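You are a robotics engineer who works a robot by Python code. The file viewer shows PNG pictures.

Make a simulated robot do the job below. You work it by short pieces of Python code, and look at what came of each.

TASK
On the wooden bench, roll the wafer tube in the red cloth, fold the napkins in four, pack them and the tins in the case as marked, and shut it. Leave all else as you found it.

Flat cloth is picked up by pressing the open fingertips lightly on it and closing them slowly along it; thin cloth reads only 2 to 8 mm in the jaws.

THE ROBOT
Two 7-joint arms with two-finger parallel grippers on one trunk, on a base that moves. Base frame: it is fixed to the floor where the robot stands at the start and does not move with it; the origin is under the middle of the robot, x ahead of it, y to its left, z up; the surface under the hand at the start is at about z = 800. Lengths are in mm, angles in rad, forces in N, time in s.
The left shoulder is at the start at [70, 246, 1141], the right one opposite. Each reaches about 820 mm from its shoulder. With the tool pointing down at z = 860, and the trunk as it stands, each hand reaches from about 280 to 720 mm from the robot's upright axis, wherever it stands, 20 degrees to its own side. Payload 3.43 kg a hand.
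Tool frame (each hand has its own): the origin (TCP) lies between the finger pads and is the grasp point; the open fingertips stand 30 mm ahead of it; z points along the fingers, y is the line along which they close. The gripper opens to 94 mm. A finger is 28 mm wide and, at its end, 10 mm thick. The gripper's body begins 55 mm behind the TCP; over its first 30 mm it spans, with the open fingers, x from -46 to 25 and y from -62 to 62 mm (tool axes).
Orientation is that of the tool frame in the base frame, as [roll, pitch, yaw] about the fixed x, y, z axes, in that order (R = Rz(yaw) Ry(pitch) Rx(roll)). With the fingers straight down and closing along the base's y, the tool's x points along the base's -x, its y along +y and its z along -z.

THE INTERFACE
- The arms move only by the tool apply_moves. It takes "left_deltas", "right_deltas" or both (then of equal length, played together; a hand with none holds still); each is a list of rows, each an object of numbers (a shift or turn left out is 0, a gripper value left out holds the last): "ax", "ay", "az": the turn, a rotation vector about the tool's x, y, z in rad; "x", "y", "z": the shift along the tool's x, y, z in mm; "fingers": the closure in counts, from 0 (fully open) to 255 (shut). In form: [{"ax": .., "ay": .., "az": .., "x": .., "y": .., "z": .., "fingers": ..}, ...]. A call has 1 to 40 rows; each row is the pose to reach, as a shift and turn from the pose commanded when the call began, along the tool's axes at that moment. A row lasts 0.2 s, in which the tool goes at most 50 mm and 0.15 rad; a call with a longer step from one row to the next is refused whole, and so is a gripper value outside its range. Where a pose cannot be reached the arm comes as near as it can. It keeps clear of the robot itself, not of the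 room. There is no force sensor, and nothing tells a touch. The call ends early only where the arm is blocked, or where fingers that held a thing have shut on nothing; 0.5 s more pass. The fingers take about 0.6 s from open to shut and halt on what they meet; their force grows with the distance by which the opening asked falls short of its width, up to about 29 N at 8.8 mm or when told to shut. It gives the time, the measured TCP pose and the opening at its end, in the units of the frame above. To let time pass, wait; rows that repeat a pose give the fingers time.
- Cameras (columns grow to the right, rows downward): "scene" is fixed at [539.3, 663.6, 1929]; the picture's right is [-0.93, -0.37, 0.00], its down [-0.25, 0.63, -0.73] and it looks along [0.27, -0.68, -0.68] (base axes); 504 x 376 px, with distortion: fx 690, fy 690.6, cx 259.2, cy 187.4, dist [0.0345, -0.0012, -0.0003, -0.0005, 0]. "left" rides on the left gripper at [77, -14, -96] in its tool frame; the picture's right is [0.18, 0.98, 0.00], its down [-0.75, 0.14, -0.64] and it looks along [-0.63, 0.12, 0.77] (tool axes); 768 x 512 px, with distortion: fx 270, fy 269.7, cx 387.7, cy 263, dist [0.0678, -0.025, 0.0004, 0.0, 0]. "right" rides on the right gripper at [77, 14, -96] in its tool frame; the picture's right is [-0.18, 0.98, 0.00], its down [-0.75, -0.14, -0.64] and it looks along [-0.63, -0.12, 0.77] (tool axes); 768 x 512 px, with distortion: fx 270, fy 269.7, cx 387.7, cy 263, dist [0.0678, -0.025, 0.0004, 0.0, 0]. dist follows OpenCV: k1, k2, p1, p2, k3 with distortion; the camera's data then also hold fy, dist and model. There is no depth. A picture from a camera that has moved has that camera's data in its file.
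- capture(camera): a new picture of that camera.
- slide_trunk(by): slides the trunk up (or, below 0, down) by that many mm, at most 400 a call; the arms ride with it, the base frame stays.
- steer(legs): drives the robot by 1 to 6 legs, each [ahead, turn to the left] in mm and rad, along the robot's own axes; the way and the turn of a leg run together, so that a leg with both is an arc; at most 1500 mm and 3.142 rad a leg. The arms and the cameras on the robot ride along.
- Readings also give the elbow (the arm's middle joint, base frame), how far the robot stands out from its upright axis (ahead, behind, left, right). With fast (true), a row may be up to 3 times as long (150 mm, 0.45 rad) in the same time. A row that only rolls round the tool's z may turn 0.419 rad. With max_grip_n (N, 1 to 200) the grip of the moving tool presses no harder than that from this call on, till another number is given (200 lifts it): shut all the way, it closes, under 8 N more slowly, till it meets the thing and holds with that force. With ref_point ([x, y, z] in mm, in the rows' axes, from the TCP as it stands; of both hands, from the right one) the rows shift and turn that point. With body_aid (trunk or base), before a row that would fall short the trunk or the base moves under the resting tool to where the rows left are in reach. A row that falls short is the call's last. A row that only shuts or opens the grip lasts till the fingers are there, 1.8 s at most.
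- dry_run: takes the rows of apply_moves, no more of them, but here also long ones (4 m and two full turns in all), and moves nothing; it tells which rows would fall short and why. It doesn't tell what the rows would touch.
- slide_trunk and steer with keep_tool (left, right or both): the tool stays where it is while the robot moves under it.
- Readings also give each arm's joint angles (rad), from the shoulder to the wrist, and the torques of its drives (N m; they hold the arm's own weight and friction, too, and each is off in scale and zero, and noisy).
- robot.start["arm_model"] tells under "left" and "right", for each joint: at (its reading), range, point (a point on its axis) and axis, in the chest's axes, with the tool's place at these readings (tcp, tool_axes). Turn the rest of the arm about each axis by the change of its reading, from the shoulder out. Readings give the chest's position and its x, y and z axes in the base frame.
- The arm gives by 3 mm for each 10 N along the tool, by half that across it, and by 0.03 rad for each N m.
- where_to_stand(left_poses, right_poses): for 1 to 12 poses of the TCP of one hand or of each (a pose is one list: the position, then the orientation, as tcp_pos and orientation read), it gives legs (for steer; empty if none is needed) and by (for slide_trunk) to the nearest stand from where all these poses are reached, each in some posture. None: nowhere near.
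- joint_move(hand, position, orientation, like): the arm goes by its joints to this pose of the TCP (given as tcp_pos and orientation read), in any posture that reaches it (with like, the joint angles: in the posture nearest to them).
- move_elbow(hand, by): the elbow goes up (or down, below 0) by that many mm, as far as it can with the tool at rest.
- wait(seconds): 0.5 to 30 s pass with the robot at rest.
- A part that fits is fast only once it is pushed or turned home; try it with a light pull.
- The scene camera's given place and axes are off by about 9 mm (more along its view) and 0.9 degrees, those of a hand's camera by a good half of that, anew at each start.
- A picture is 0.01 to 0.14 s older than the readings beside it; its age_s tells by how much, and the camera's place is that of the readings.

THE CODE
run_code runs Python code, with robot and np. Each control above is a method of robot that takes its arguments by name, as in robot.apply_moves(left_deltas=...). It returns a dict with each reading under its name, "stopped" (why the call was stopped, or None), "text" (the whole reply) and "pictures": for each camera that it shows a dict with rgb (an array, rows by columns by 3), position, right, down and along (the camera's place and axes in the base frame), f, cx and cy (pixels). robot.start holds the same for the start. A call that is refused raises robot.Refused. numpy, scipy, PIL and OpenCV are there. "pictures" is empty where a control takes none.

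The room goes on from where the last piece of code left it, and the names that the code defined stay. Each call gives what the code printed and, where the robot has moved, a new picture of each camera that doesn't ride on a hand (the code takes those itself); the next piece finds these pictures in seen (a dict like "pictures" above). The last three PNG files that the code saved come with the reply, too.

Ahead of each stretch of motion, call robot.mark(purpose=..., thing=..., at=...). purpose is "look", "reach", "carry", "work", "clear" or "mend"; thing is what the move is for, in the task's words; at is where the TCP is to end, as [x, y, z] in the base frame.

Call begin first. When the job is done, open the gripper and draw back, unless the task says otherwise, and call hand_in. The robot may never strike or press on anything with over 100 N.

Request:
begin()

```text
The code runs in /workdir/runs/start0.
t: 0.0
left_tcp_pos: [470.2, 111.5, 1103.4]
left_orientation: [-3.142, 0.0, -3.14]
left_finger_gap: 94.0
left_joint angles: [2.635, 0.346, 0.71, 1.742, -0.173, -1.489, 1.204]
left_joint torques: [11.67, 0.09, 4.56, -6.33, 0.07, 0.09, 0.03]
left_elbow: [225.0, 326.0, 1374.0]
right_tcp_pos: [405.1, -328.2, 1072.0]
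right_orientation: [3.142, 0.002, 3.14]
right_finger_gap: 94.0
right_joint angles: [2.96, -0.298, -0.403, 2.096, 0.735, -1.204, -0.251]
right_joint torques: [10.24, 0.5, -1.93, -6.98, 0.05, -0.07, -0.01]
right_elbow: [147.0, -173.0, 1412.0]
trunk travel left (down, up): [-721.0, 119.0]
robot x, y, heading: [-1.9, 1.3, -0.0]
stands out: [530.0, 270.0, 400.0, 390.0]
chest position: [0.2, 0.1, 1141.0]
chest axes: [[1.0, 0.0, -0.0002], [0.0, 1.0, -0.0001], [0.0002, 0.0001, 1.0]]
at 0 s; pictures: scene
```

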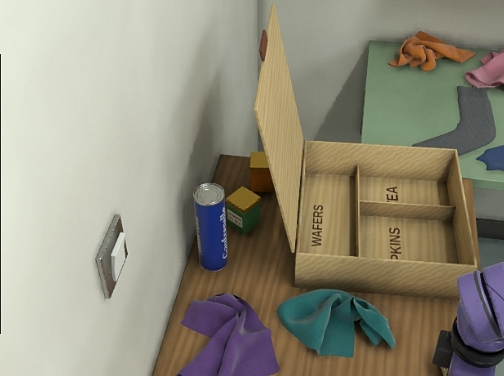

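```python
from PIL import Image
import cv2
print(robot.start.keys())
def save(p,name,scale=1):
    im=Image.fromarray(p['rgb'])
    if scale!=1: im=im.resize((int(im.width*scale),int(im.height*scale)),Image.LANCZOS)
    im.save(name)
r=robot.capture(camera='left'); print(r.keys()); L=r['pictures']['left']
r=robot.capture(camera='right'); R=r['pictures']['right']
S=robot.start['pictures']['scene']
print({k:v for k,v in L.items() if k!='rgb'})
print({k:v for k,v in S.items() if k!='rgb'})
save(L,'l.png',1.5);save(R,'r.png',1.5);save(S,'s.png',2.5)
print(robot.start['arm_model'])
print([m for m in dir(robot) if not m.startswith('_')])
```

```text
dict_keys(['stopped', 'text', 't', 'left_tcp_pos', 'left_orientation', 'left_finger_gap', 'left_joint angles', 'left_joint torques', 'left_elbow', 'right_tcp_pos', 'right_orientation', 'right_finger_gap', 'right_joint angles', 'right_joint torques', 'right_elbow', 'trunk travel left (down, up)', 'robot x, y, heading', 'stands out', 'chest position', 'chest axes', 'pictures', 'arm_model'])
dict_keys(['stopped', 'text', 'taken', 'pictures'])
{'position': array([ 394.2,   97.1, 1200. ]), 'right': array([-1.847e-01,  9.827e-01,  9.000e-04]), 'down': array([0.7531, 0.141 , 0.6427]), 'along': array([ 0.6315,  0.1194, -0.7662]), 'f': 270.0, 'cx': 387.7, 'cy': 263.0, 'fy': 269.7, 'dist': array([ 0.0678, -0.025 ,  0.0004,  0.    ,  0.    ]), 'model': 'radial', 'age_s': 0.024}
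{'position': array([ 539.3,  663.6, 1929. ]), 'right': array([-0.9309, -0.3652,  0.    ]), 'down': array([-0.2489,  0.6345, -0.7318]), 'along': array([ 0.2673, -0.6812, -0.6816]), 'f': 690.0, 'cx': 259.2, 'cy': 187.4, 'fy': 690.6, 'dist': array([ 0.0345, -0.0012, -0.0003, -0.0005,  0.    ]), 'model': 'radial', 'age_s': 0.035}
{'left': {'at': [2.63615, 0.3461, 0.71087, 1.74149, -0.17349, -1.48929, 1.20463], 'range': [[-1.15192, 2.96706], [-0.40143, 2.56563], [-2.56563, 2.56563], [0.03491, 2.51327], [-2.86234, 2.86234], [-2.86234, 2.86234], [-3.00197, 3.00197]], 'point': [[69.8, 177.0, 0.1], [69.8, 246.2, 0.1], [109.4, 275.7, 71.6], [224.5, 326.2, 233.3], [314.6, 262.1, 223.2], [469.7, 111.5, 152.6], [469.7, 111.4, 97.6]], 'axis': [[0.0, -1.0, -0.0001], [-0.875, 0.0, 0.4841], [-0.4554, -0.3393, -0.8231], [0.4465, 0.7129, -0.5408], [-0.6817, 0.6625, 0.3105], [-0.8084, -0.3111, 0.4997], [-0.0007, 0.0004, 1.0]], 'slides': [False, False, False, False, False, False, False], 'tcp': [469.8, 111.4, -37.4], 'tool_axes': [[-1.0, -0.0014, -0.0007], [-0.0014, 1.0, -0.0004], [0.0007, -0.0004, -1.0]]}, 'right': {'at': [2.96043, -0.29758, -0.40282, 2.09631, 0.73548, -1.20375, -0.25203], 'range': [[-1.15192, 2.96706], [-0.40143, 2.56563], [-2.56563, 2.56563], [0.03491, 2.51327], [-2.86234, 2.86234], [-2.86234, 2.86234], [-3.00197, 3.00197]], 'point': [[69.8, -177.1, 0.1], [69.8, -246.3, 0.1], [84.8, -220.9, 81.8], [147.1, -172.6, 270.8], [241.7, -221.1, 238.8], [404.2, -328.3, 121.1], [404.4, -328.3, 66.1]], 'axis': [[0.0, -1.0, -0.0001], [0.9837, 0.0, -0.1801], [0.1722, 0.2932, 0.9404], [0.3371, 0.8795, -0.3359], [0.7144, -0.4713, -0.5172], [-0.2155, -0.8385, -0.5004], [0.0026, -0.0004, -1.0]], 'slides': [False, False, False, False, False, False, False], 'tcp': [404.7, -328.4, -68.9], 'tool_axes':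 [[-1.0, 0.001, -0.0026], [0.001, 1.0, -0.0003], [0.0026, -0.0004, -1.0]]}}
['Refused', 'start']
at 0 s; pictures: l.png, r.png, s.png
```

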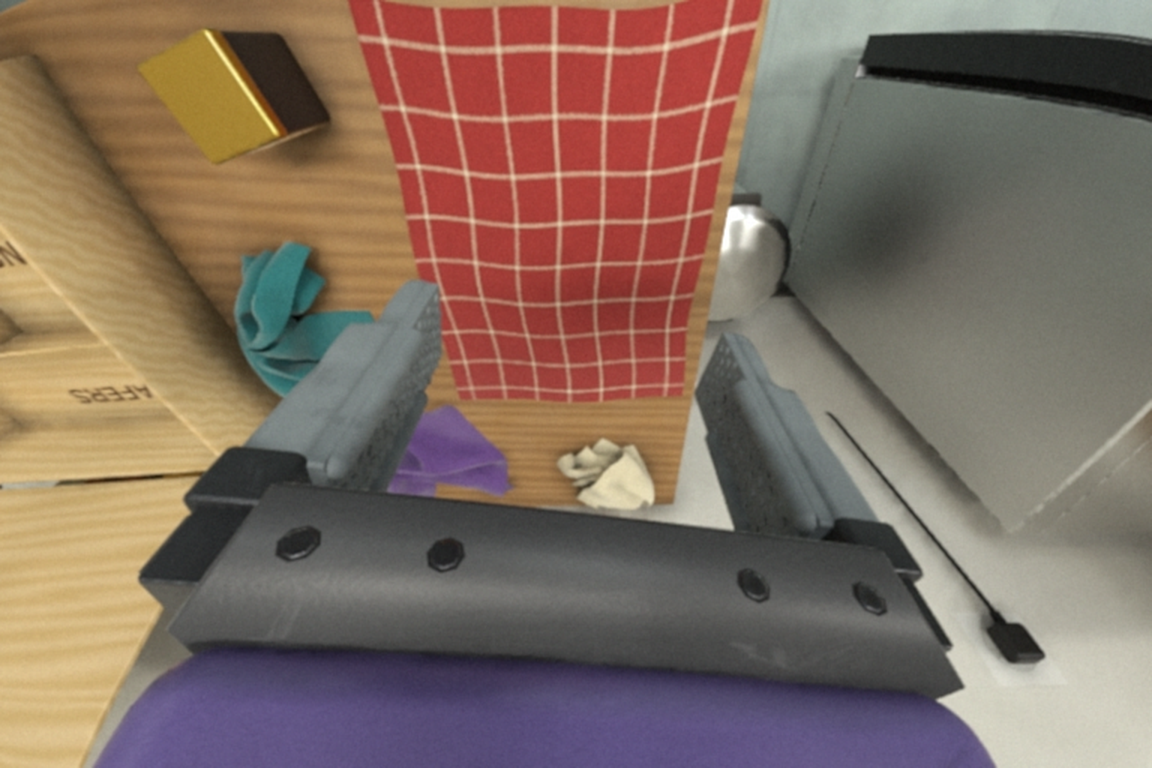

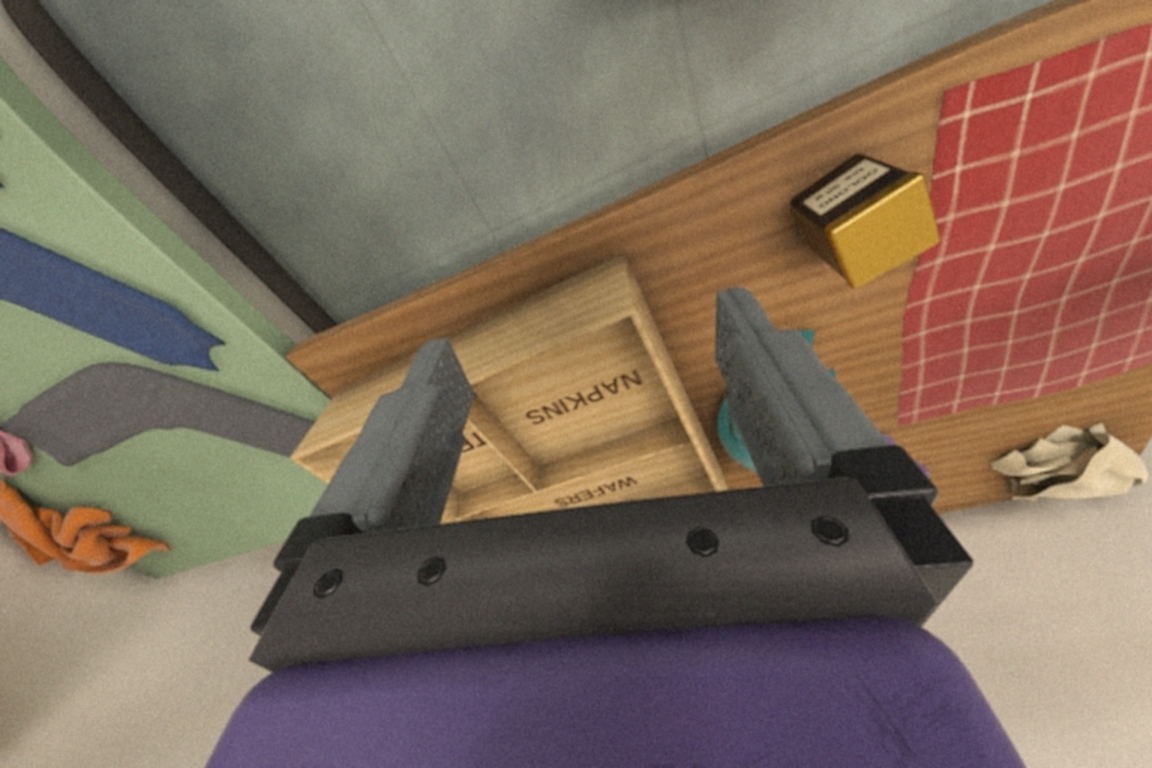

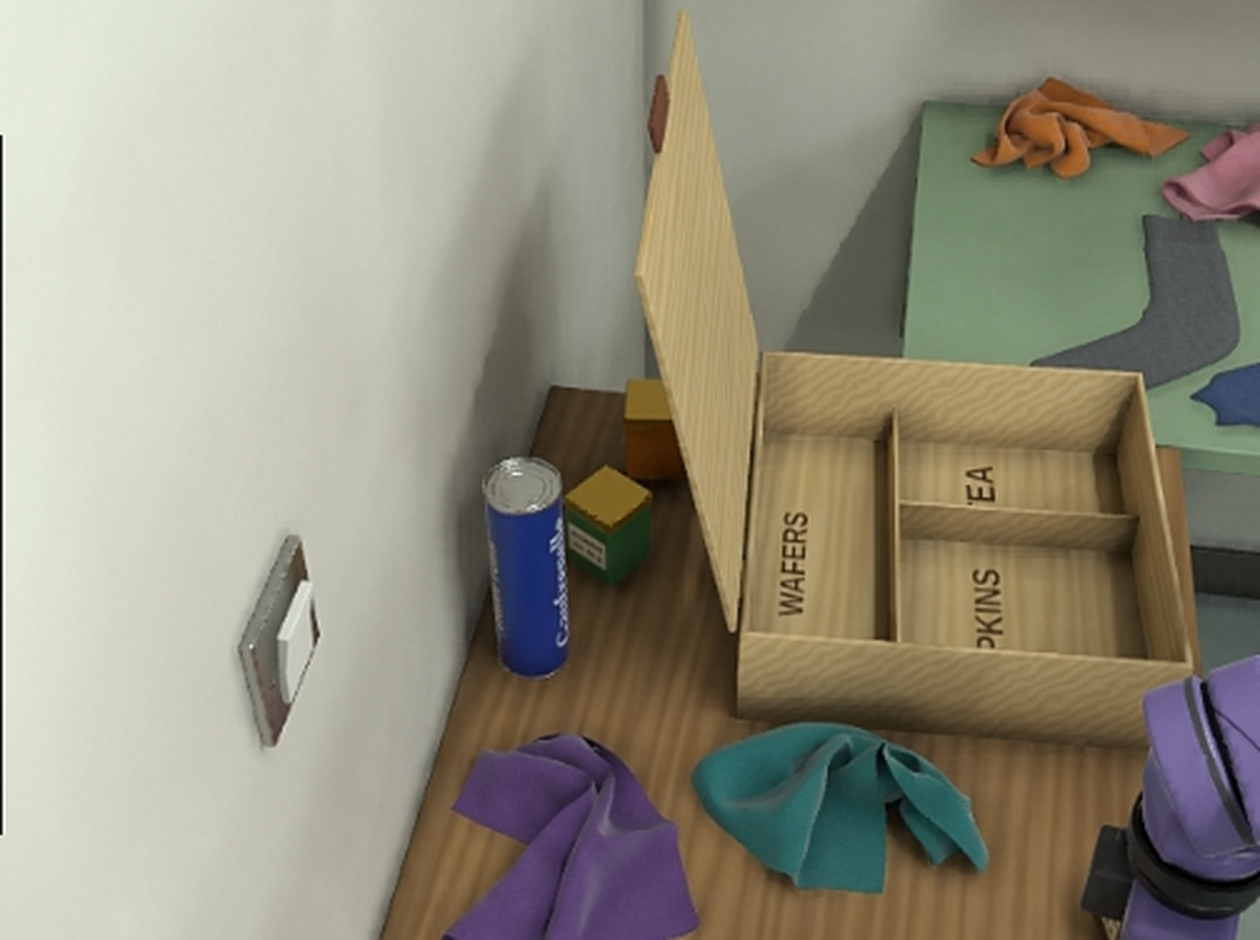

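```python
from scipy.spatial.transform import Rotation as Rot
from PIL import ImageDraw
def camR(p): return np.array([p['right'],p['down'],p['along']],float)
def Kof(p): return np.array([[p['f'],0,p['cx']],[0,p.get('fy',p['f']),p['cy']],[0,0,1.]])
def proj(p,P):
    P=np.asarray(P,float); sh=P.shape[:-1]
    c=(P.reshape(-1,3)-p['position'])@camR(p).T
    x=c[:,0]/c[:,2]; y=c[:,1]/c[:,2]; r2=x*x+y*y
    k1,k2,p1,p2,k3=p['dist']
    d=1+k1*r2+k2*r2*r2+k3*r2**3
    xd=x*d+2*p1*x*y+p2*(r2+2*x*x); yd=y*d+p1*(r2+2*y*y)+2*p2*x*y
    u=p['f']*xd+p['cx']; v=p['fy']*yd+p['cy']
    bad=(c[:,2]<=0)|(r2>3.6)
    u[bad]=-1e4; v[bad]=-1e4
    return np.stack([u,v],-1).reshape(sh+(2,))
def ray(p,u,v):
    xd=(u-p['cx'])/p['f']; yd=(v-p['cy'])/p['fy']; x,y=xd,yd
    k1,k2,p1,p2,k3=p['dist']
    for i in range(50):
        r2=x*x+y*y; d=1+k1*r2+k2*r2*r2+k3*r2**3
        x=(xd-2*p1*x*y-p2*(r2+2*x*x))/d; y=(yd-p1*(r2+2*y*y)-2*p2*x*y)/d
    d=camR(p).T@np.array([x,y,1.]); return d/np.linalg.norm(d)
def hit(p,u,v,z=800):
    d=ray(p,u,v); return p['position']+d*(z-p['position'][2])/d[2]
def tri(obs):
    A=np.zeros((3,3));b=np.zeros(3);ds=[]
    for p,u,v in obs:
        d=ray(p,u,v);M=np.eye(3)-np.outer(d,d);A+=M;b+=M@p['position'];ds.append((M,p['position']))
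    X=np.linalg.solve(A,b); return X,[round(float(np.linalg.norm(M@(X-c))),1) for M,c in ds]
def ortho(p,x0,x1,y0,y1,z=800,s=1.0,grid=50,name=None):
    # up = +x, left = +y
    W=int((y1-y0)*s);H=int((x1-x0)*s)
    yy=y1-(np.arange(W)+.5)/s; xx=x1-(np.arange(H)+.5)/s
    Y,X=np.meshgrid(yy,xx)
    uv=proj(p,np.stack([X,Y,np.full_like(X,z)],-1)).astype(np.float32)
    im=cv2.remap(p['rgb'],uv[...,0],uv[...,1],cv2.INTER_CUBIC)
    I=Image.fromarray(im)
    if grid:
        D=ImageDraw.Draw(I,'RGBA')
        for x in range(int(np.ceil(x0/grid))*grid,int(x1)+1,grid):
            v=(x1-x)*s; D.line([(0,v),(W,v)],fill=(255,255,255,70)); D.text((2,v-11),str(x),fill=(255,255,0,255))
        for y in range(int(np.ceil(y0/grid))*grid,int(y1)+1,grid):
            u=(y1-y)*s; D.line([(u,0),(u,H)],fill=(255,255,255,70)); D.text((u+2,2),str(y),fill=(0,255,255,255))
    if name: I.save(name)
    return I
ortho(L,250,1100,-800,600,name='l.png');ortho(R,250,1100,-800,600,name='r.png');ortho(S,250,1100,-800,600,name='s.png')
L0,R0,S0=L,R,S
```

```text
at 0 s; pictures: l.png, r.png, s.png
```

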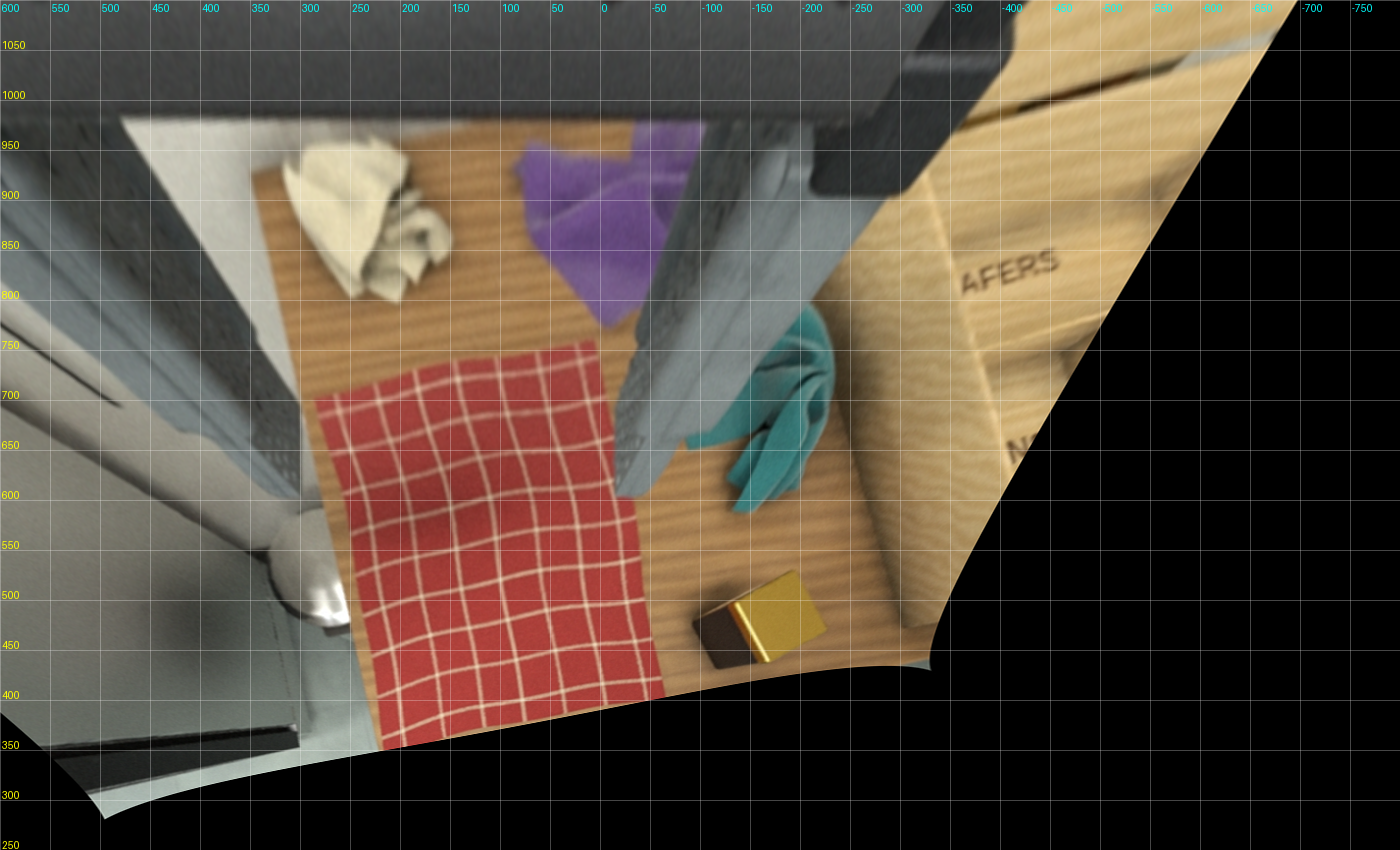

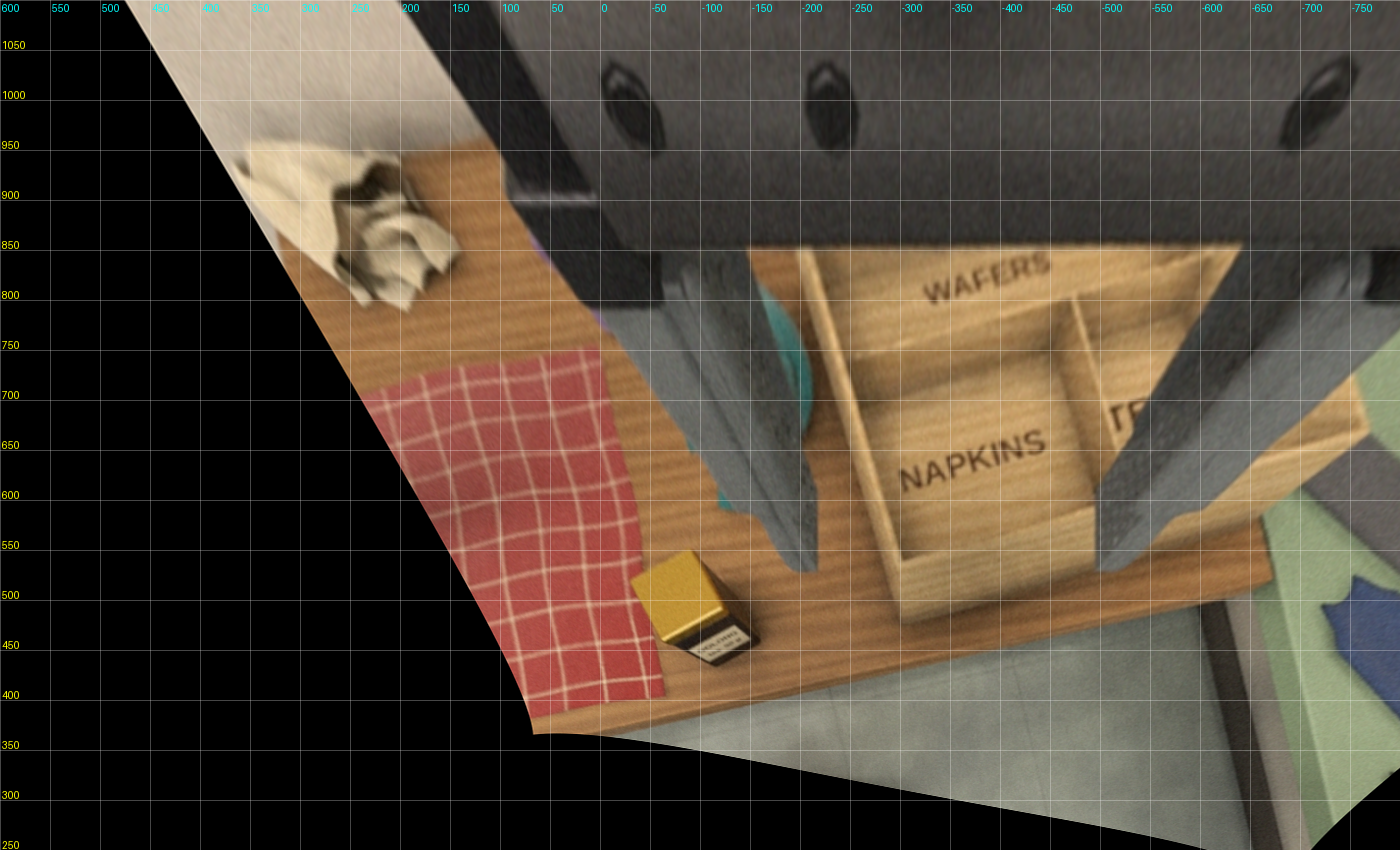

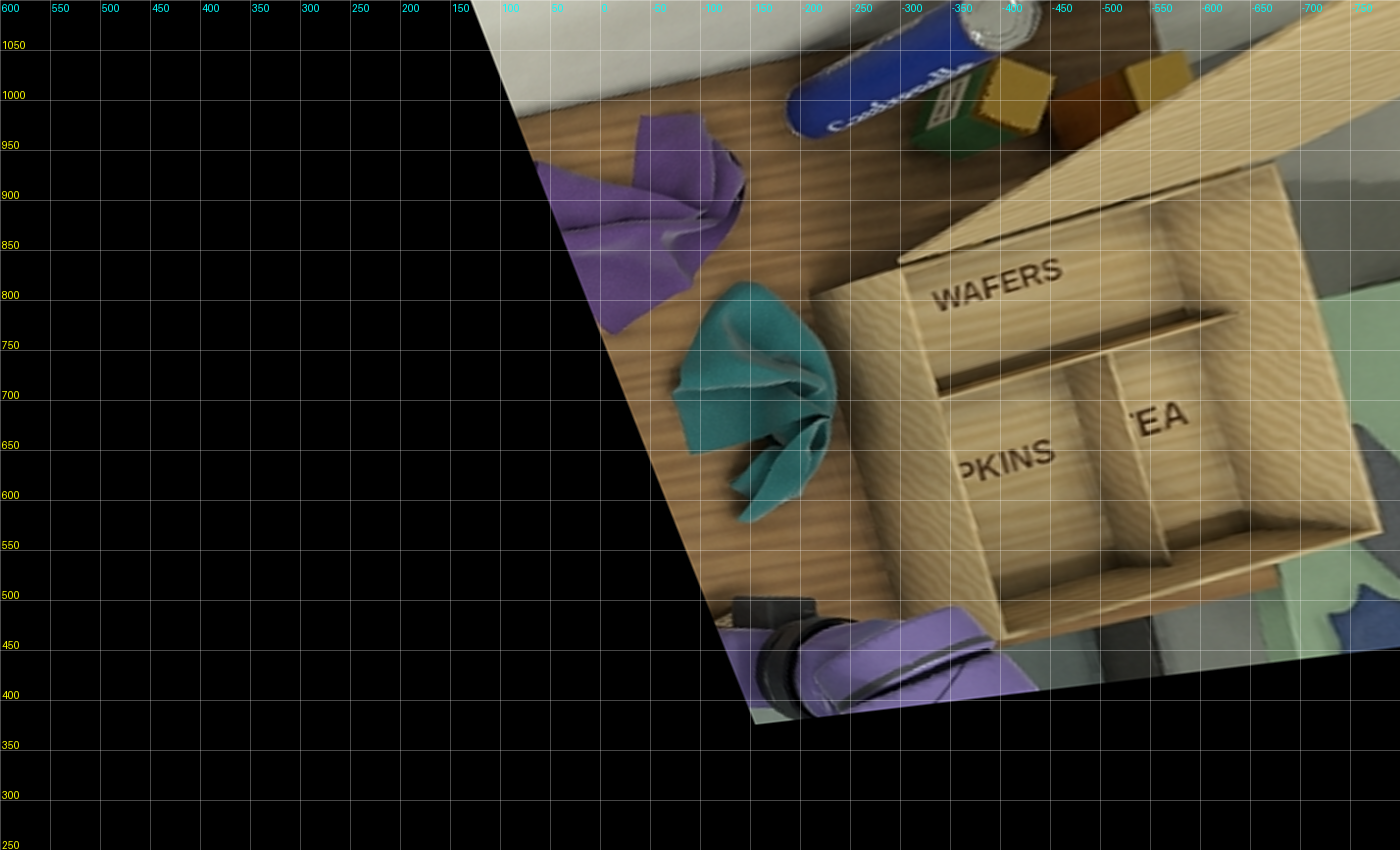

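```python
def crop(p,u0,v0,u1,v1,s,name,step=20):
    im=Image.fromarray(p['rgb']).crop((u0,v0,u1,v1)).resize((int((u1-u0)*s),int((v1-v0)*s)),Image.BICUBIC)
    if step:
        D=ImageDraw.Draw(im,'RGBA')
        for u in range((u0//step+1)*step,u1,step):
            x=(u-u0+.5)*s; D.line([(x,0),(x,8)],fill=(255,0,0,255)); D.text((x+2,8),str(u),fill=(255,0,0,255))
            for v in range((v0//step+1)*step,v1,step):
                y=(v-v0+.5)*s; D.ellipse([x-1,y-1,x+1,y+1],fill=(255,0,255,200))
        for v in range((v0//step+1)*step,v1,step):
            y=(v-v0+.5)*s; D.line([(0,y),(8,y)],fill=(255,0,0,255)); D.text((9,y-5),str(v),fill=(255,0,0,255))
    im.save(name); return im
crop(S,170,0,504,376,3.2,'s.png')
crop(R,620,250,768,360,7,'r.png')
crop(L,240,250,460,360,6,'l.png')
```

```text
at 0 s; pictures: s.png, r.png, l.png
```

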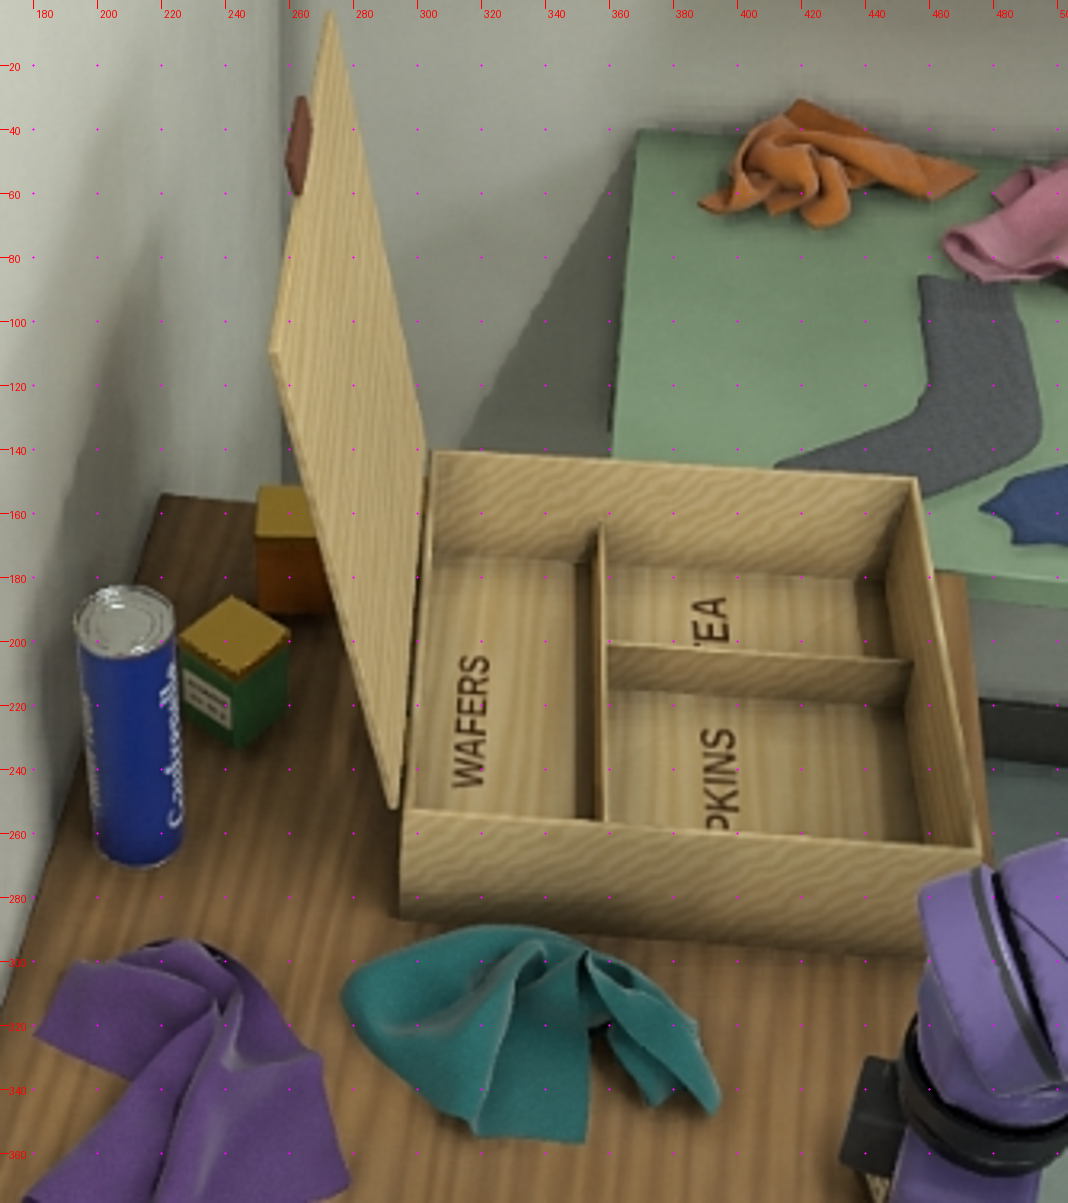

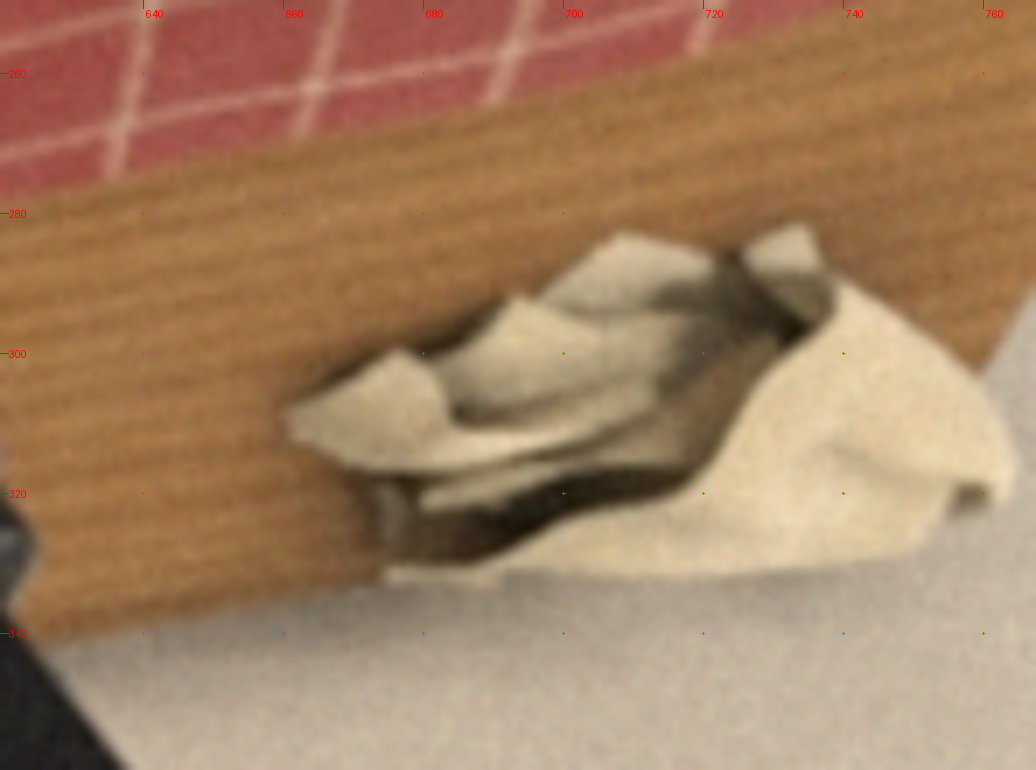

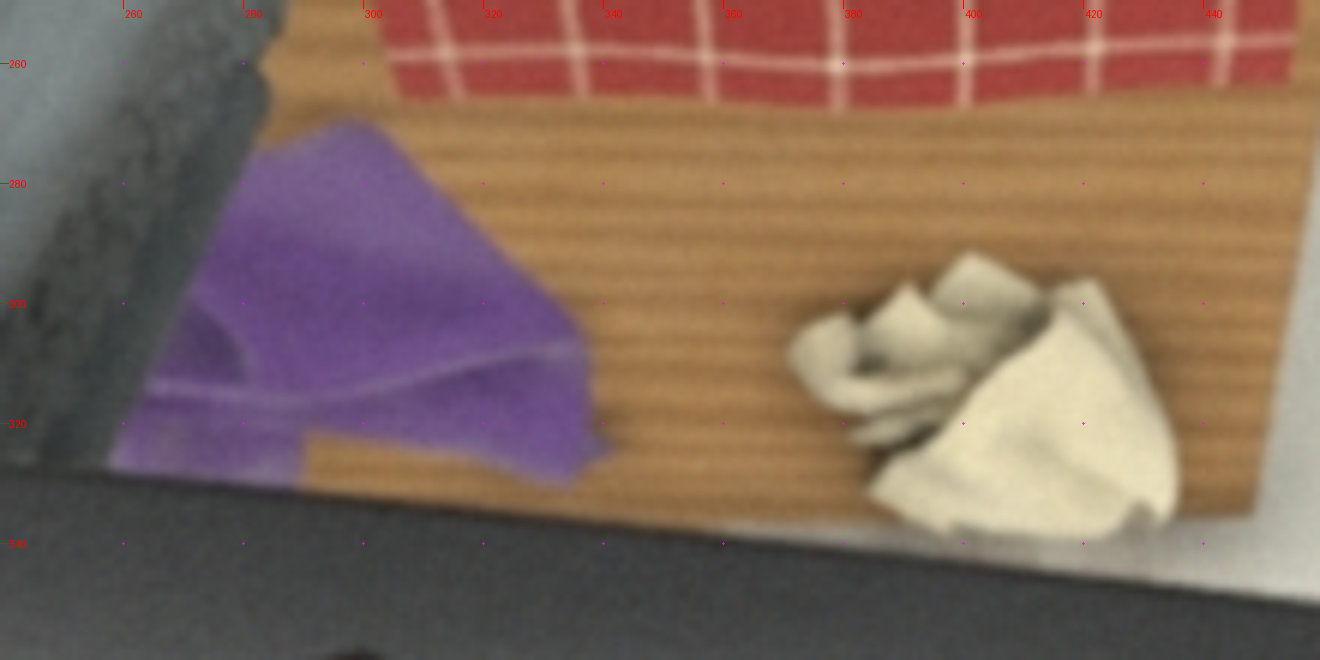

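```python
np.set_printoptions(precision=1,suppress=True,linewidth=160)
def sc(x,y): return (170+x/3.2-.5,y/3.2-.5)
def h15(x,y): return (x/1.5-.17,y/1.5-.17)
# case rim corners
print('rim near-left',tri([(S,*sc(981,850)),(R,*h15(632,314))]))
print('rim near-right',tri([(S,*sc(917,478)),(R,*h15(291,458))]))
print('oolong top corners')
for a,b in [((139,67),(938,240)),((205,29),(829,225))]: print(tri([(L,*h15(*a)),(R,*h15(*b))]))
for a in [(139,67),(205,29),(287,135),(214,165)]: print('L',hit(L,*h15(*a),z=875))
for a in [(938,240),(921,175),(829,225),(853,289)]: print('R',hit(R,*h15(*a),z=875))
print('cloth corner',tri([(L,*h15(458,399)),(R,*h15(899,425))]))
print('cloth corner',tri([(L,*h15(351,0)),(R,*h15(944,90))]))
print('teal corner',tri([(L,*h15(372,312)),(S,*sc(586,1142))]))
print('purple corner',tri([(L,240+303/6-.5,250+430/6-.5),(S,*sc(133,1080))]))
for z in (900,910,920):
    print(z,[hit(S,*sc(*a),z=z) for a in [(404,810),(981,850),(917,478),(431,450)]])
print('base',hit(S,*sc(400,918)),hit(R,*h15(625,258)))
print('bench',hit(S,*sc(162,493)),hit(S,*sc(967,573)),hit(R,*h15(287,357)),hit(L,*h15(675,503)),hit(L,*h15(770,0)),hit(R,*h15(1040,6)))
```

```text
rim near-left (array([ 471.6, -303.2,  912.1]), [2.5, 2.5])
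rim near-right (array([ 564.8, -631.1,  914.6]), [2.4, 2.4])
oolong top corners
(array([ 449.9, -126.8,  924.3]), [3.6, 3.6])
(array([ 448.9, -146.2,  844.1]), [16.8, 16.8])
L [ 455.6 -164.8  875. ]
L [ 429.5 -118.5  875. ]
L [476.7 -86.  875. ]
L [ 505.3 -139.4  875. ]
R [479.1 -88.8 875. ]
R [ 432.7 -114.1  875. ]
R [ 453.3 -163.8  875. ]
R [ 506.6 -136.7  875. ]
cloth corner (array([756.9,   4.4, 800.6]), [2.2, 2.2])
cloth corner (array([403.2, -64.3, 798.1]), [0.7, 0.7])
teal corner (array([643.5, -81.5, 812.6]), [1.7, 1.7])
purple corner (array([906.9, -22.1, 822.4]), [2.1, 2.1])
900 [array([ 805.9, -214.5,  900. ]), array([ 468.9, -312.5,  900. ]), array([ 565.3, -653.6,  900. ]), array([ 903.7, -555.9,  900. ])]
910 [array([ 803.3, -206. ,  910. ]), array([ 469.6, -303. ,  910. ]), array([ 565.1, -640.8,  910. ]), array([ 900.2, -544. ,  910. ])]
920 [array([ 800.7, -197.5,  920. ]), array([ 470.3, -293.5,  920. ]), array([ 564.8, -628. ,  920. ]), array([ 896.6, -532.2,  920. ])]
base [ 803.5 -210.7  800. ] [ 479.  -300.8  800. ]
bench [1120.1 -545.6  800. ] [ 513.4 -682.3  800. ] [ 522.  -671.4  800. ] [924.3 353.1 800. ] [348.7 221.5 800. ] [365.5 -18.2 800. ]
at 0 s; pictures: none, as the robot has not moved
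```

```python
TH=np.radians(13.0)
Bm=np.array([[np.cos(TH),-np.sin(TH),0],[np.sin(TH),np.cos(TH),0],[0,0,1]])  # bench->base
def W(p): return np.asarray(p,float)@Bm.T
def Bc(p): return np.asarray(p,float)@Bm
# tube, tins, lid
print('tube base front',Bc(hit(S,*sc(138,866))),'L',Bc(hit(S,*sc(95,843))),'R',Bc(hit(S,*sc(182,845))))
for z in (970,980,990,1000,1010): print(z,'tube top',Bc(hit(S,*sc(125,621),z=z)),np.linalg.norm(hit(S,*sc(75,621),z=z)-hit(S,*sc(175,621),z=z)))
print('green',[Bc(hit(S,*sc(*a),z=877)) for a in [(233,596),(291,632),(237,673),(179,637)]],Bc(hit(S,*sc(241,751))))
print('orange',[Bc(hit(S,*sc(*a),z=877)) for a in [(257,485),(256,536)]],Bc(hit(S,*sc(259,613))))
for z in (1230,1250,1265): print(z,'lid top',Bc(hit(S,*sc(273,350),z=z)),Bc(hit(S,*sc(329,10),z=z)))
print('rim',[Bc(hit(S,*sc(*a),z=912)) for a in [(404,810),(981,850),(917,478),(431,450)]])
print('lid hinge',Bc(hit(S,*sc(393,808),z=914)))
print('dark',hit(R,*h15(660,3),z=0),hit(R,*h15(660,3),z=200))
print('green table',[Bc(hit(S,*sc(637,129),z=z)) for z in (600,700,750,800)],[Bc(hit(S,*sc(1060,580),z=z)) for z in (600,700,750,800)])
print(tri([(S,*sc(776,467)),(R,*h15(66,464))]),tri([(S,*sc(978,509)),(R,*h15(216,370))]))
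r=robot.dry_run(left_deltas=[dict(x=-100,y=0,z=100),dict(x=-400,y=0,z=200)]);print(r)
ortho(R,-200,1200,-1400,400,z=0,s=.7,grid=100,name='r.png');
```

```text
tube base front [ 912.5 -404.2  800. ] L [ 945.  -419.7  800. ] R [ 886.9 -426.5  800. ]
970 tube top [ 924.1 -460.2  970. ] 63.065817828098105
980 tube top [ 921.5 -449.9  980. ] 62.40819720423884
990 tube top [ 918.9 -439.6  990. ] 61.75057658037974
1000 tube top [ 916.3 -429.3 1000. ] 61.09295595652042
1010 tube top [ 913.7 -419.1 1010. ] 60.43533533266126
green [array([ 878.5, -591.8,  877. ]), array([ 833. , -561.7,  877. ]), array([ 863.3, -516.8,  877. ]), array([ 908.4, -545.5,  877. ])] [ 861.7 -517.2  800. ]
orange [array([ 880.7, -713.6,  877. ]), array([ 872.5, -657. ,  877. ])] [ 871.2 -658.   800. ]
1230 lid top [ 820.6 -408.6 1230. ] [ 840.1 -777.7 1230. ]
1250 lid top [ 816.4 -381.9 1250. ] [ 835.4 -740.5 1250. ]
1265 lid top [ 813.3 -361.9 1265. ] [ 831.8 -712.5 1265. ]
rim [array([ 736.3, -379.6,  912. ]), array([ 389.9, -399. ,  912. ]), array([ 407., -749.,  912.]), array([ 754.6, -730.1,  912. ])]
lid hinge [ 743.  -378.5  914. ]
dark [ 300.6 -144.3    0. ] [ 305.4 -173.3  200. ]
green table [array([  604.1, -1727.1,   600. ]), array([  609.4, -1557.6,   700. ]), array([  612. , -1472.8,   750. ]), array([  614.7, -1388.1,   800. ])] [array([  208.1, -1014.1,   600. ]), array([ 243.2, -898.3,  700. ]), array([ 260.8, -840.3,  750. ]), array([ 278.4, -782.4,  800. ])]
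(array([ 622. , -857.8,  816.3]), [96.5, 96.5]) (array([ 517.3, -741.3,  813.7]), [1.3, 1.3])
{'stopped': None, 'text': 'left hand would fall short: row 2 (row 2: the arm is stretched; short by 198.0 mm and 0.0 rad; no clear posture reaches the last pose from here; it does with the base 300.0 mm ahead and 0.0 to the left; with body_aid the robot looks for a place from which the rows are in reach)', 'left hand would fall short': 'row 2 (row 2: the arm is stretched; short by 198.0 mm and 0.0 rad; no clear posture reaches the last pose from here; it does with the base 300.0 mm ahead and 0.0 to the left; with body_aid the robot looks for a place from which the rows are in reach)', 'pictures': {}}
at 0 s; pictures: scene, r.png
```

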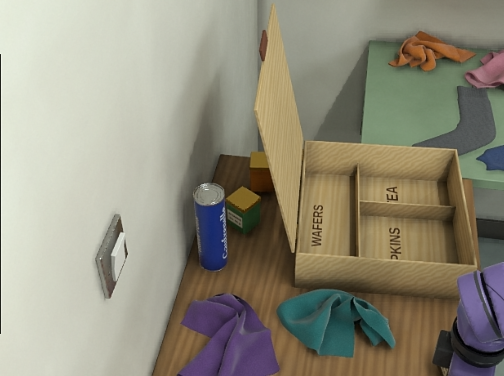

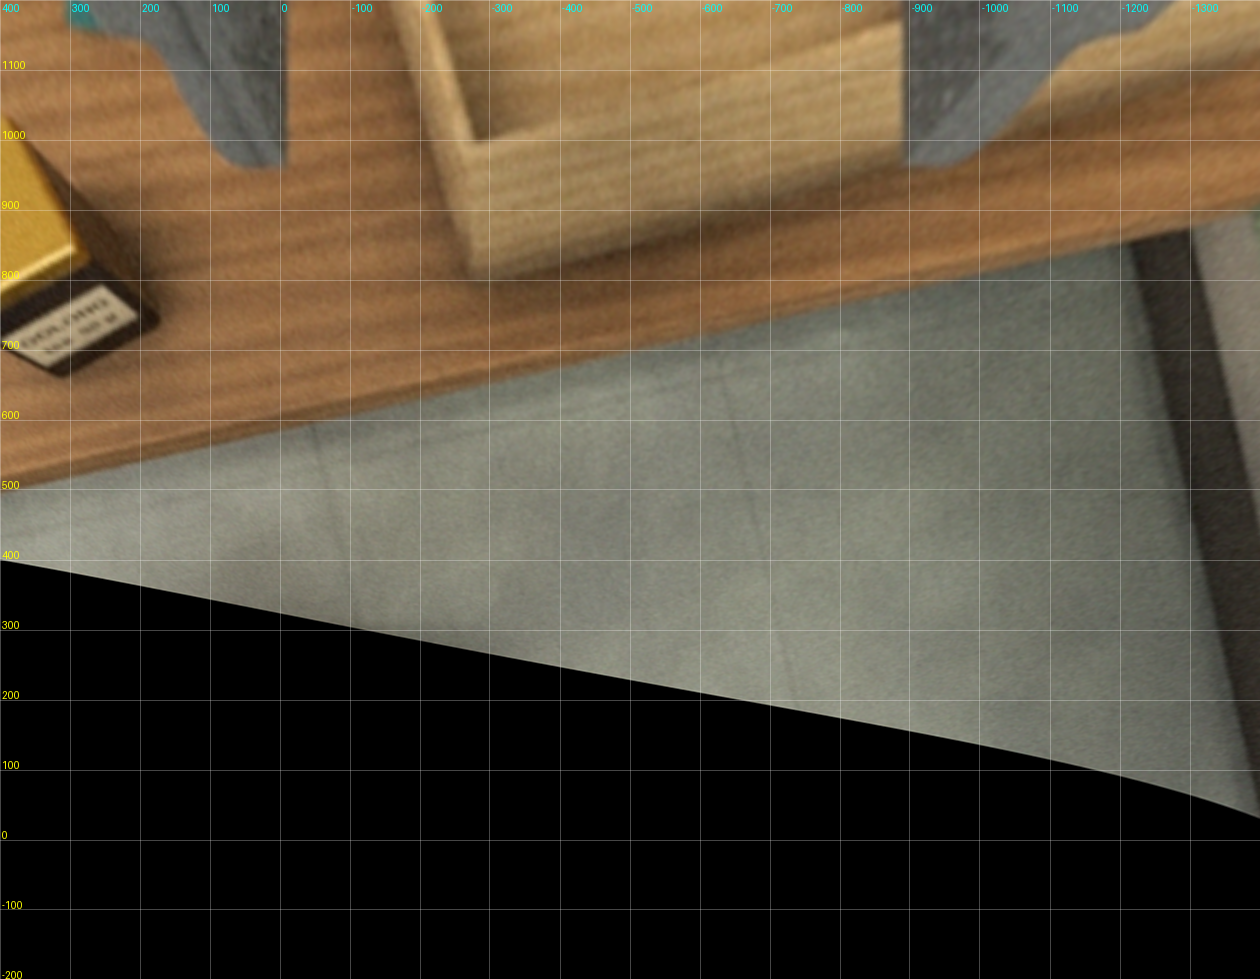

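```python
from scipy.spatial.transform import Slerp
state=dict(robot.start)
def pose_of(st,h): return np.array(st[h+'_tcp_pos'],float),Rot.from_euler('xyz',st[h+'_orientation']).as_matrix()
cmd={h:pose_of(state,h) for h in ('left','right')}
grip={'left':0,'right':0}
def row(h,p,Rm,f=None,base=None):
    p0,R0_=base or cmd[h]
    d=R0_.T@(np.asarray(p)-p0); rv=Rot.from_matrix(R0_.T@Rm).as_rotvec()
    o=dict(x=float(d[0]),y=float(d[1]),z=float(d[2]),ax=float(rv[0]),ay=float(rv[1]),az=float(rv[2]))
    if f is not None: o['fingers']=float(np.clip(f,0,255))
    return o
def frame(zdir,xhint):
    z=np.array(zdir,float);z/=np.linalg.norm(z);x=np.array(xhint,float);x=x-z*(x@z);x/=np.linalg.norm(x)
    return np.stack([x,np.cross(z,x),z],1)
def dry(h,poses):
    r=robot.dry_run(**{h+'_deltas':[row(h,p,Rm) for p,Rm in poses]}); return r['text']
Rd=frame([0,0,-1],[-1,0,0])
Rs=frame([0,0,-1],[1,0,0])
for z in (1100,1000,900,800,700,600):
    Rr=frame([-0.2,-1,-0.3],[0,0,1])
    print(z,dry('left',[([400,30,z],Rr),([300,0,z],Rr),([0,0,z],Rr)]))
```

```text
1100 left hand would fall short: row 3 (row 3: joint 4 at its end (1 is at the shoulder); short by 278.0 mm and 0.0 rad; the last pose is in reach with the trunk moved by -450.0 mm; with body_aid the robot looks for a place from which the rows are in reach)
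1000 left hand would fall short: row 3 (row 3: joint 4 at its end (1 is at the shoulder); short by 262.0 mm and 0.0 rad; the last pose is in reach with the trunk moved by -550.0 mm; with body_aid the robot looks for a place from which the rows are in reach)
900 left hand would fall short: row 3 (row 3: joint 4 at its end (1 is at the shoulder); short by 190.0 mm and 0.0 rad; no clear posture reaches the last pose from here; it does with the base -200.0 mm ahead and 0.0 to the left; with body_aid the robot looks for a place from which the rows are in reach)
800 left hand would fall short: row 3 (row 3: the arm would meet the robot's body; short by 8.0 mm and 0.0 rad; no clear posture reaches the last pose from here; it does with the base -100.0 mm ahead and 0.0 to the left; with body_aid the robot looks for a place from which the rows are in reach)
700 left hand would fall short: row 3 (row 3: the arm would meet the robot's body; short by 8.0 mm and 0.0 rad; no clear posture reaches the last pose from here; it does with the base -100.0 mm ahead and 0.0 to the left; with body_aid the robot looks for a place from which the rows are in reach)
600 left hand would fall short: row 3 (row 3: the arm would meet the robot's body; short by 8.0 mm and 0.0 rad; no clear posture reaches the last pose from here; it does with the base -100.0 mm ahead and 0.0 to the left; with body_aid the robot looks for a place from which the rows are in reach)
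at 0 s; pictures: scene
```

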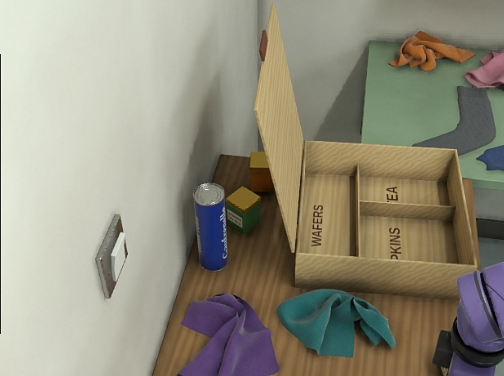

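```python
for a in [(860,70),(790,285),(872,36)]: print(Bc(hit(L,*h15(*a),z=0)))
for z in (800,850,900): print(z,Bc(hit(L,*h15(1010,530),z=z)),Bc(hit(L,*h15(1150,410),z=z)))
for z in (200,300,400): print('bin',z,Bc(hit(L,*h15(738,262),z=z)),Bc(hit(L,*h15(790,262),z=z)),Bc(hit(L,*h15(745,198),z=z)))
# chest probe, fingers pointing back at it
for z in (1250,1150,1050,980,920,860,800):
    Rr=frame([-0.7,-1,0],[0,0,1]); Rm=frame([-0.2,-1,-0.3],[0,0,1])
    print(z,dry('left',[([400,30,z],Rm),([300,-20,z],Rr),([-100,-20,z],Rr)])[:140])
for z in (400,450,500,600):
    Rr=frame([0,-0.3,-1],[-1,0,0])
    print(z,dry('left',[([300,150,900],Rd),([200,200,z+100],Rd),([100,200,z],Rd)])[:200])
```

```text
[481.7 631.4  -0. ]
[993.9 629.3   0. ]
[424.4 634.3  -0. ]
800 [1069.1  702.4  800. ] [796.6 717.4 800. ]
850 [986.2 615.3 850. ] [747.7 628.5 850. ]
900 [903.3 528.3 900. ] [698.9 539.5 900. ]
bin 200 [827.3 380.  200. ] [834.4 507.5 200. ] [680.2 363.7 200. ]
bin 300 [785.1 342.6 300. ] [791.6 457.3 300. ] [652.7 327.9 300. ]
bin 400 [743.  305.2 400. ] [748.7 407.2 400. ] [625.3 292.2 400. ]
1250 left hand would fall short: row 3 (row 3: joint 4 at its end (1 is at the shoulder); short by 261.0 mm and 0.0 rad; the last pose is in reac
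1150 left hand would fall short: row 3 (row 3: the arm would meet the robot's body; short by 299.0 mm and 0.0 rad; the last pose is in reach with
1050 left hand would fall short: row 3 (row 3: the arm would meet the robot's body; short by 299.0 mm and 0.0 rad; the last pose is in reach with
980 left hand would fall short: row 3 (row 3: the arm would meet the robot's body; short by 299.0 mm and 0.0 rad; the last pose is in reach with
920 left hand would fall short: row 3 (row 3: the arm would meet the robot's body; short by 174.0 mm and 0.0 rad; no clear posture reaches the l
860 left hand would fall short: row 3 (row 3: the arm would meet the robot's body; short by 104.0 mm and 0.0 rad; no clear posture reaches the l
800 left hand would fall short: row 3 (row 3: the arm would meet the robot's body; short by 110.0 mm and 0.0 rad; no clear posture reaches the l
400 every row is in reach
450 every row is in reach
500 every row is in reach
600 left hand would fall short: row 2 (row 2: joint 4 at its end (1 is at the shoulder); short by 218.0 mm and 0.0 rad; another posture of the arm reaches the last pose; with body_aid the robot looks for
at 0 s; pictures: scene
```

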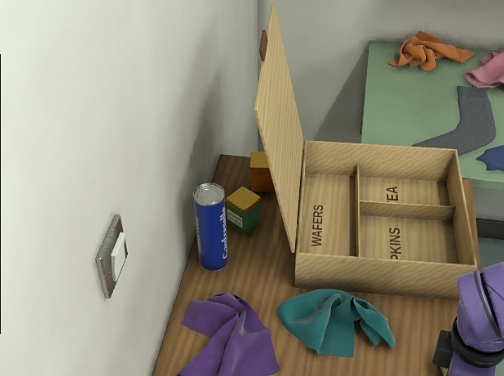

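```python
AM=robot.start['arm_model']
def rotm(ax,a): return Rot.from_rotvec(np.asarray(ax)/np.linalg.norm(ax)*a).as_matrix()
def fk(h,q):
    m=AM[h]; Rm=np.eye(3); t=np.zeros(3); pts=[];axs=[]
    for i in range(7):
        p=np.array(m['point'][i]);a=np.array(m['axis'][i]);a=a/np.linalg.norm(a)
        pts.append(Rm@p+t);axs.append(Rm@a)
        d=q[i]-m['at'][i]; Kx=np.array([[0,-a[2],a[1]],[a[2],0,-a[0]],[-a[1],a[0],0]])
        Ri=np.eye(3)+np.sin(d)*Kx+(1-np.cos(d))*Kx@Kx
        t=Rm@(p-Ri@p)+t; Rm=Rm@Ri
    T=np.array(m['tool_axes']).T
    return Rm@np.array(m['tcp'])+t,Rm@T,np.array(pts),np.array(axs)
def ik(h,p,Rm,q0,it=100,qpref=None):
    q=np.array(q0,float);rg=np.array(AM[h]['range'])
    for k in range(it):
        P,Q,pts,axs=fk(h,q)
        e=np.r_[(p-P)/300,Rot.from_matrix(Rm@Q.T).as_rotvec()]
        J=np.r_[np.cross(axs,P-pts).T/300,axs.T]
        Ji=J.T@np.linalg.inv(J@J.T+1e-3*np.eye(6))
        dq=Ji@e
        if qpref is not None and k<it-15: dq+=0.2*(np.eye(7)-Ji@J)@(qpref-q)
        n=np.abs(dq).max()
        if n>.3: dq*=.3/n
        q=np.clip(q+dq,rg[:,0]+.02,rg[:,1]-.02)
        if np.linalg.norm(e)<2e-4 and (qpref is None or k>=it-15): break
    P,Q,pts,axs=fk(h,q)
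    return q,np.linalg.norm(p-P),np.linalg.norm(Rot.from_matrix(Rm@Q.T).as_rotvec()),pts
def chest(a,b,hd,z=1141):  # in bench frame
    return np.array([a,b,z],float),rotm([0,0,1],np.radians(hd))
def sols(h,ch,p,Rm,n=30,seed=0):
    c,C=ch; rng=np.random.default_rng(seed); rg=np.array(AM[h]['range']); out=[]
    for i in range(n):
        q,e1,e2,pts=ik(h,C.T@(np.asarray(p)-c),C.T@Rm,rng.uniform(rg[:,0],rg[:,1])*.8,it=60)
        if e1<1 and e2<.01: out.append((q,pts@C.T+c))
    return out
def dirv(yaw,pitch):
    y,p=np.radians([yaw,pitch]); return np.array([np.cos(y)*np.cos(p),np.sin(y)*np.cos(p),-np.sin(p)])
np.set_printoptions(precision=2,suppress=True,linewidth=160)
Rt=frame(dirv(-52,0),[0,0,1])
for q,pts in sorted(sols('left',chest(210,-110,-30),[916,-429,912],Rt),key=lambda s:s[1][3][2]): print(q,pts[3].round(),pts[5].round())
print(fk('left',np.zeros(7))[:2])
```

```text
[ 1.08  0.34  1.72  0.96 -1.29  0.43  2.31] [ 646.    2. 1013.] [ 799. -279.  912.]
[ 1.12  0.34  1.66  0.96  2.11 -0.46 -0.58] [ 649.    1. 1019.] [ 799. -279.  912.]
[ 1.25  0.34  1.38  0.96  2.27 -0.57 -0.43] [ 659.   -6. 1048.] [ 799. -279.  912.]
[ 1.58  0.14  0.63  0.96  2.73 -0.86  0.03] [ 655.  -57. 1119.] [ 799. -279.  912.]
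[ 1.61  0.08  0.51  0.96 -0.8   0.9   2.78] [ 650.  -69. 1127.] [ 799. -279.  912.]
[ 1.62  0.06  0.46  0.96  2.84 -0.91  0.14] [ 647.  -74. 1130.] [ 799. -279.  912.]
[ 1.62  0.06  0.46  0.96  2.84 -0.91  0.14] [ 647.  -74. 1130.] [ 799. -279.  912.]
[ 1.63  0.04  0.42  0.96 -0.75  0.92  2.82] [ 645.  -79. 1133.] [ 799. -279.  912.]
[ 1.68 -0.12  0.13  0.96 -0.59  0.99  2.98] [ 624. -110. 1143.] [ 799. -279.  912.]
(array([  69.86,  246.38, -813.87]), array([[-1.,  0.,  0.],
       [ 0.,  1.,  0.],
       [-0.,  0., -1.]]))
at 0 s; pictures: none, as the robot has not moved
```

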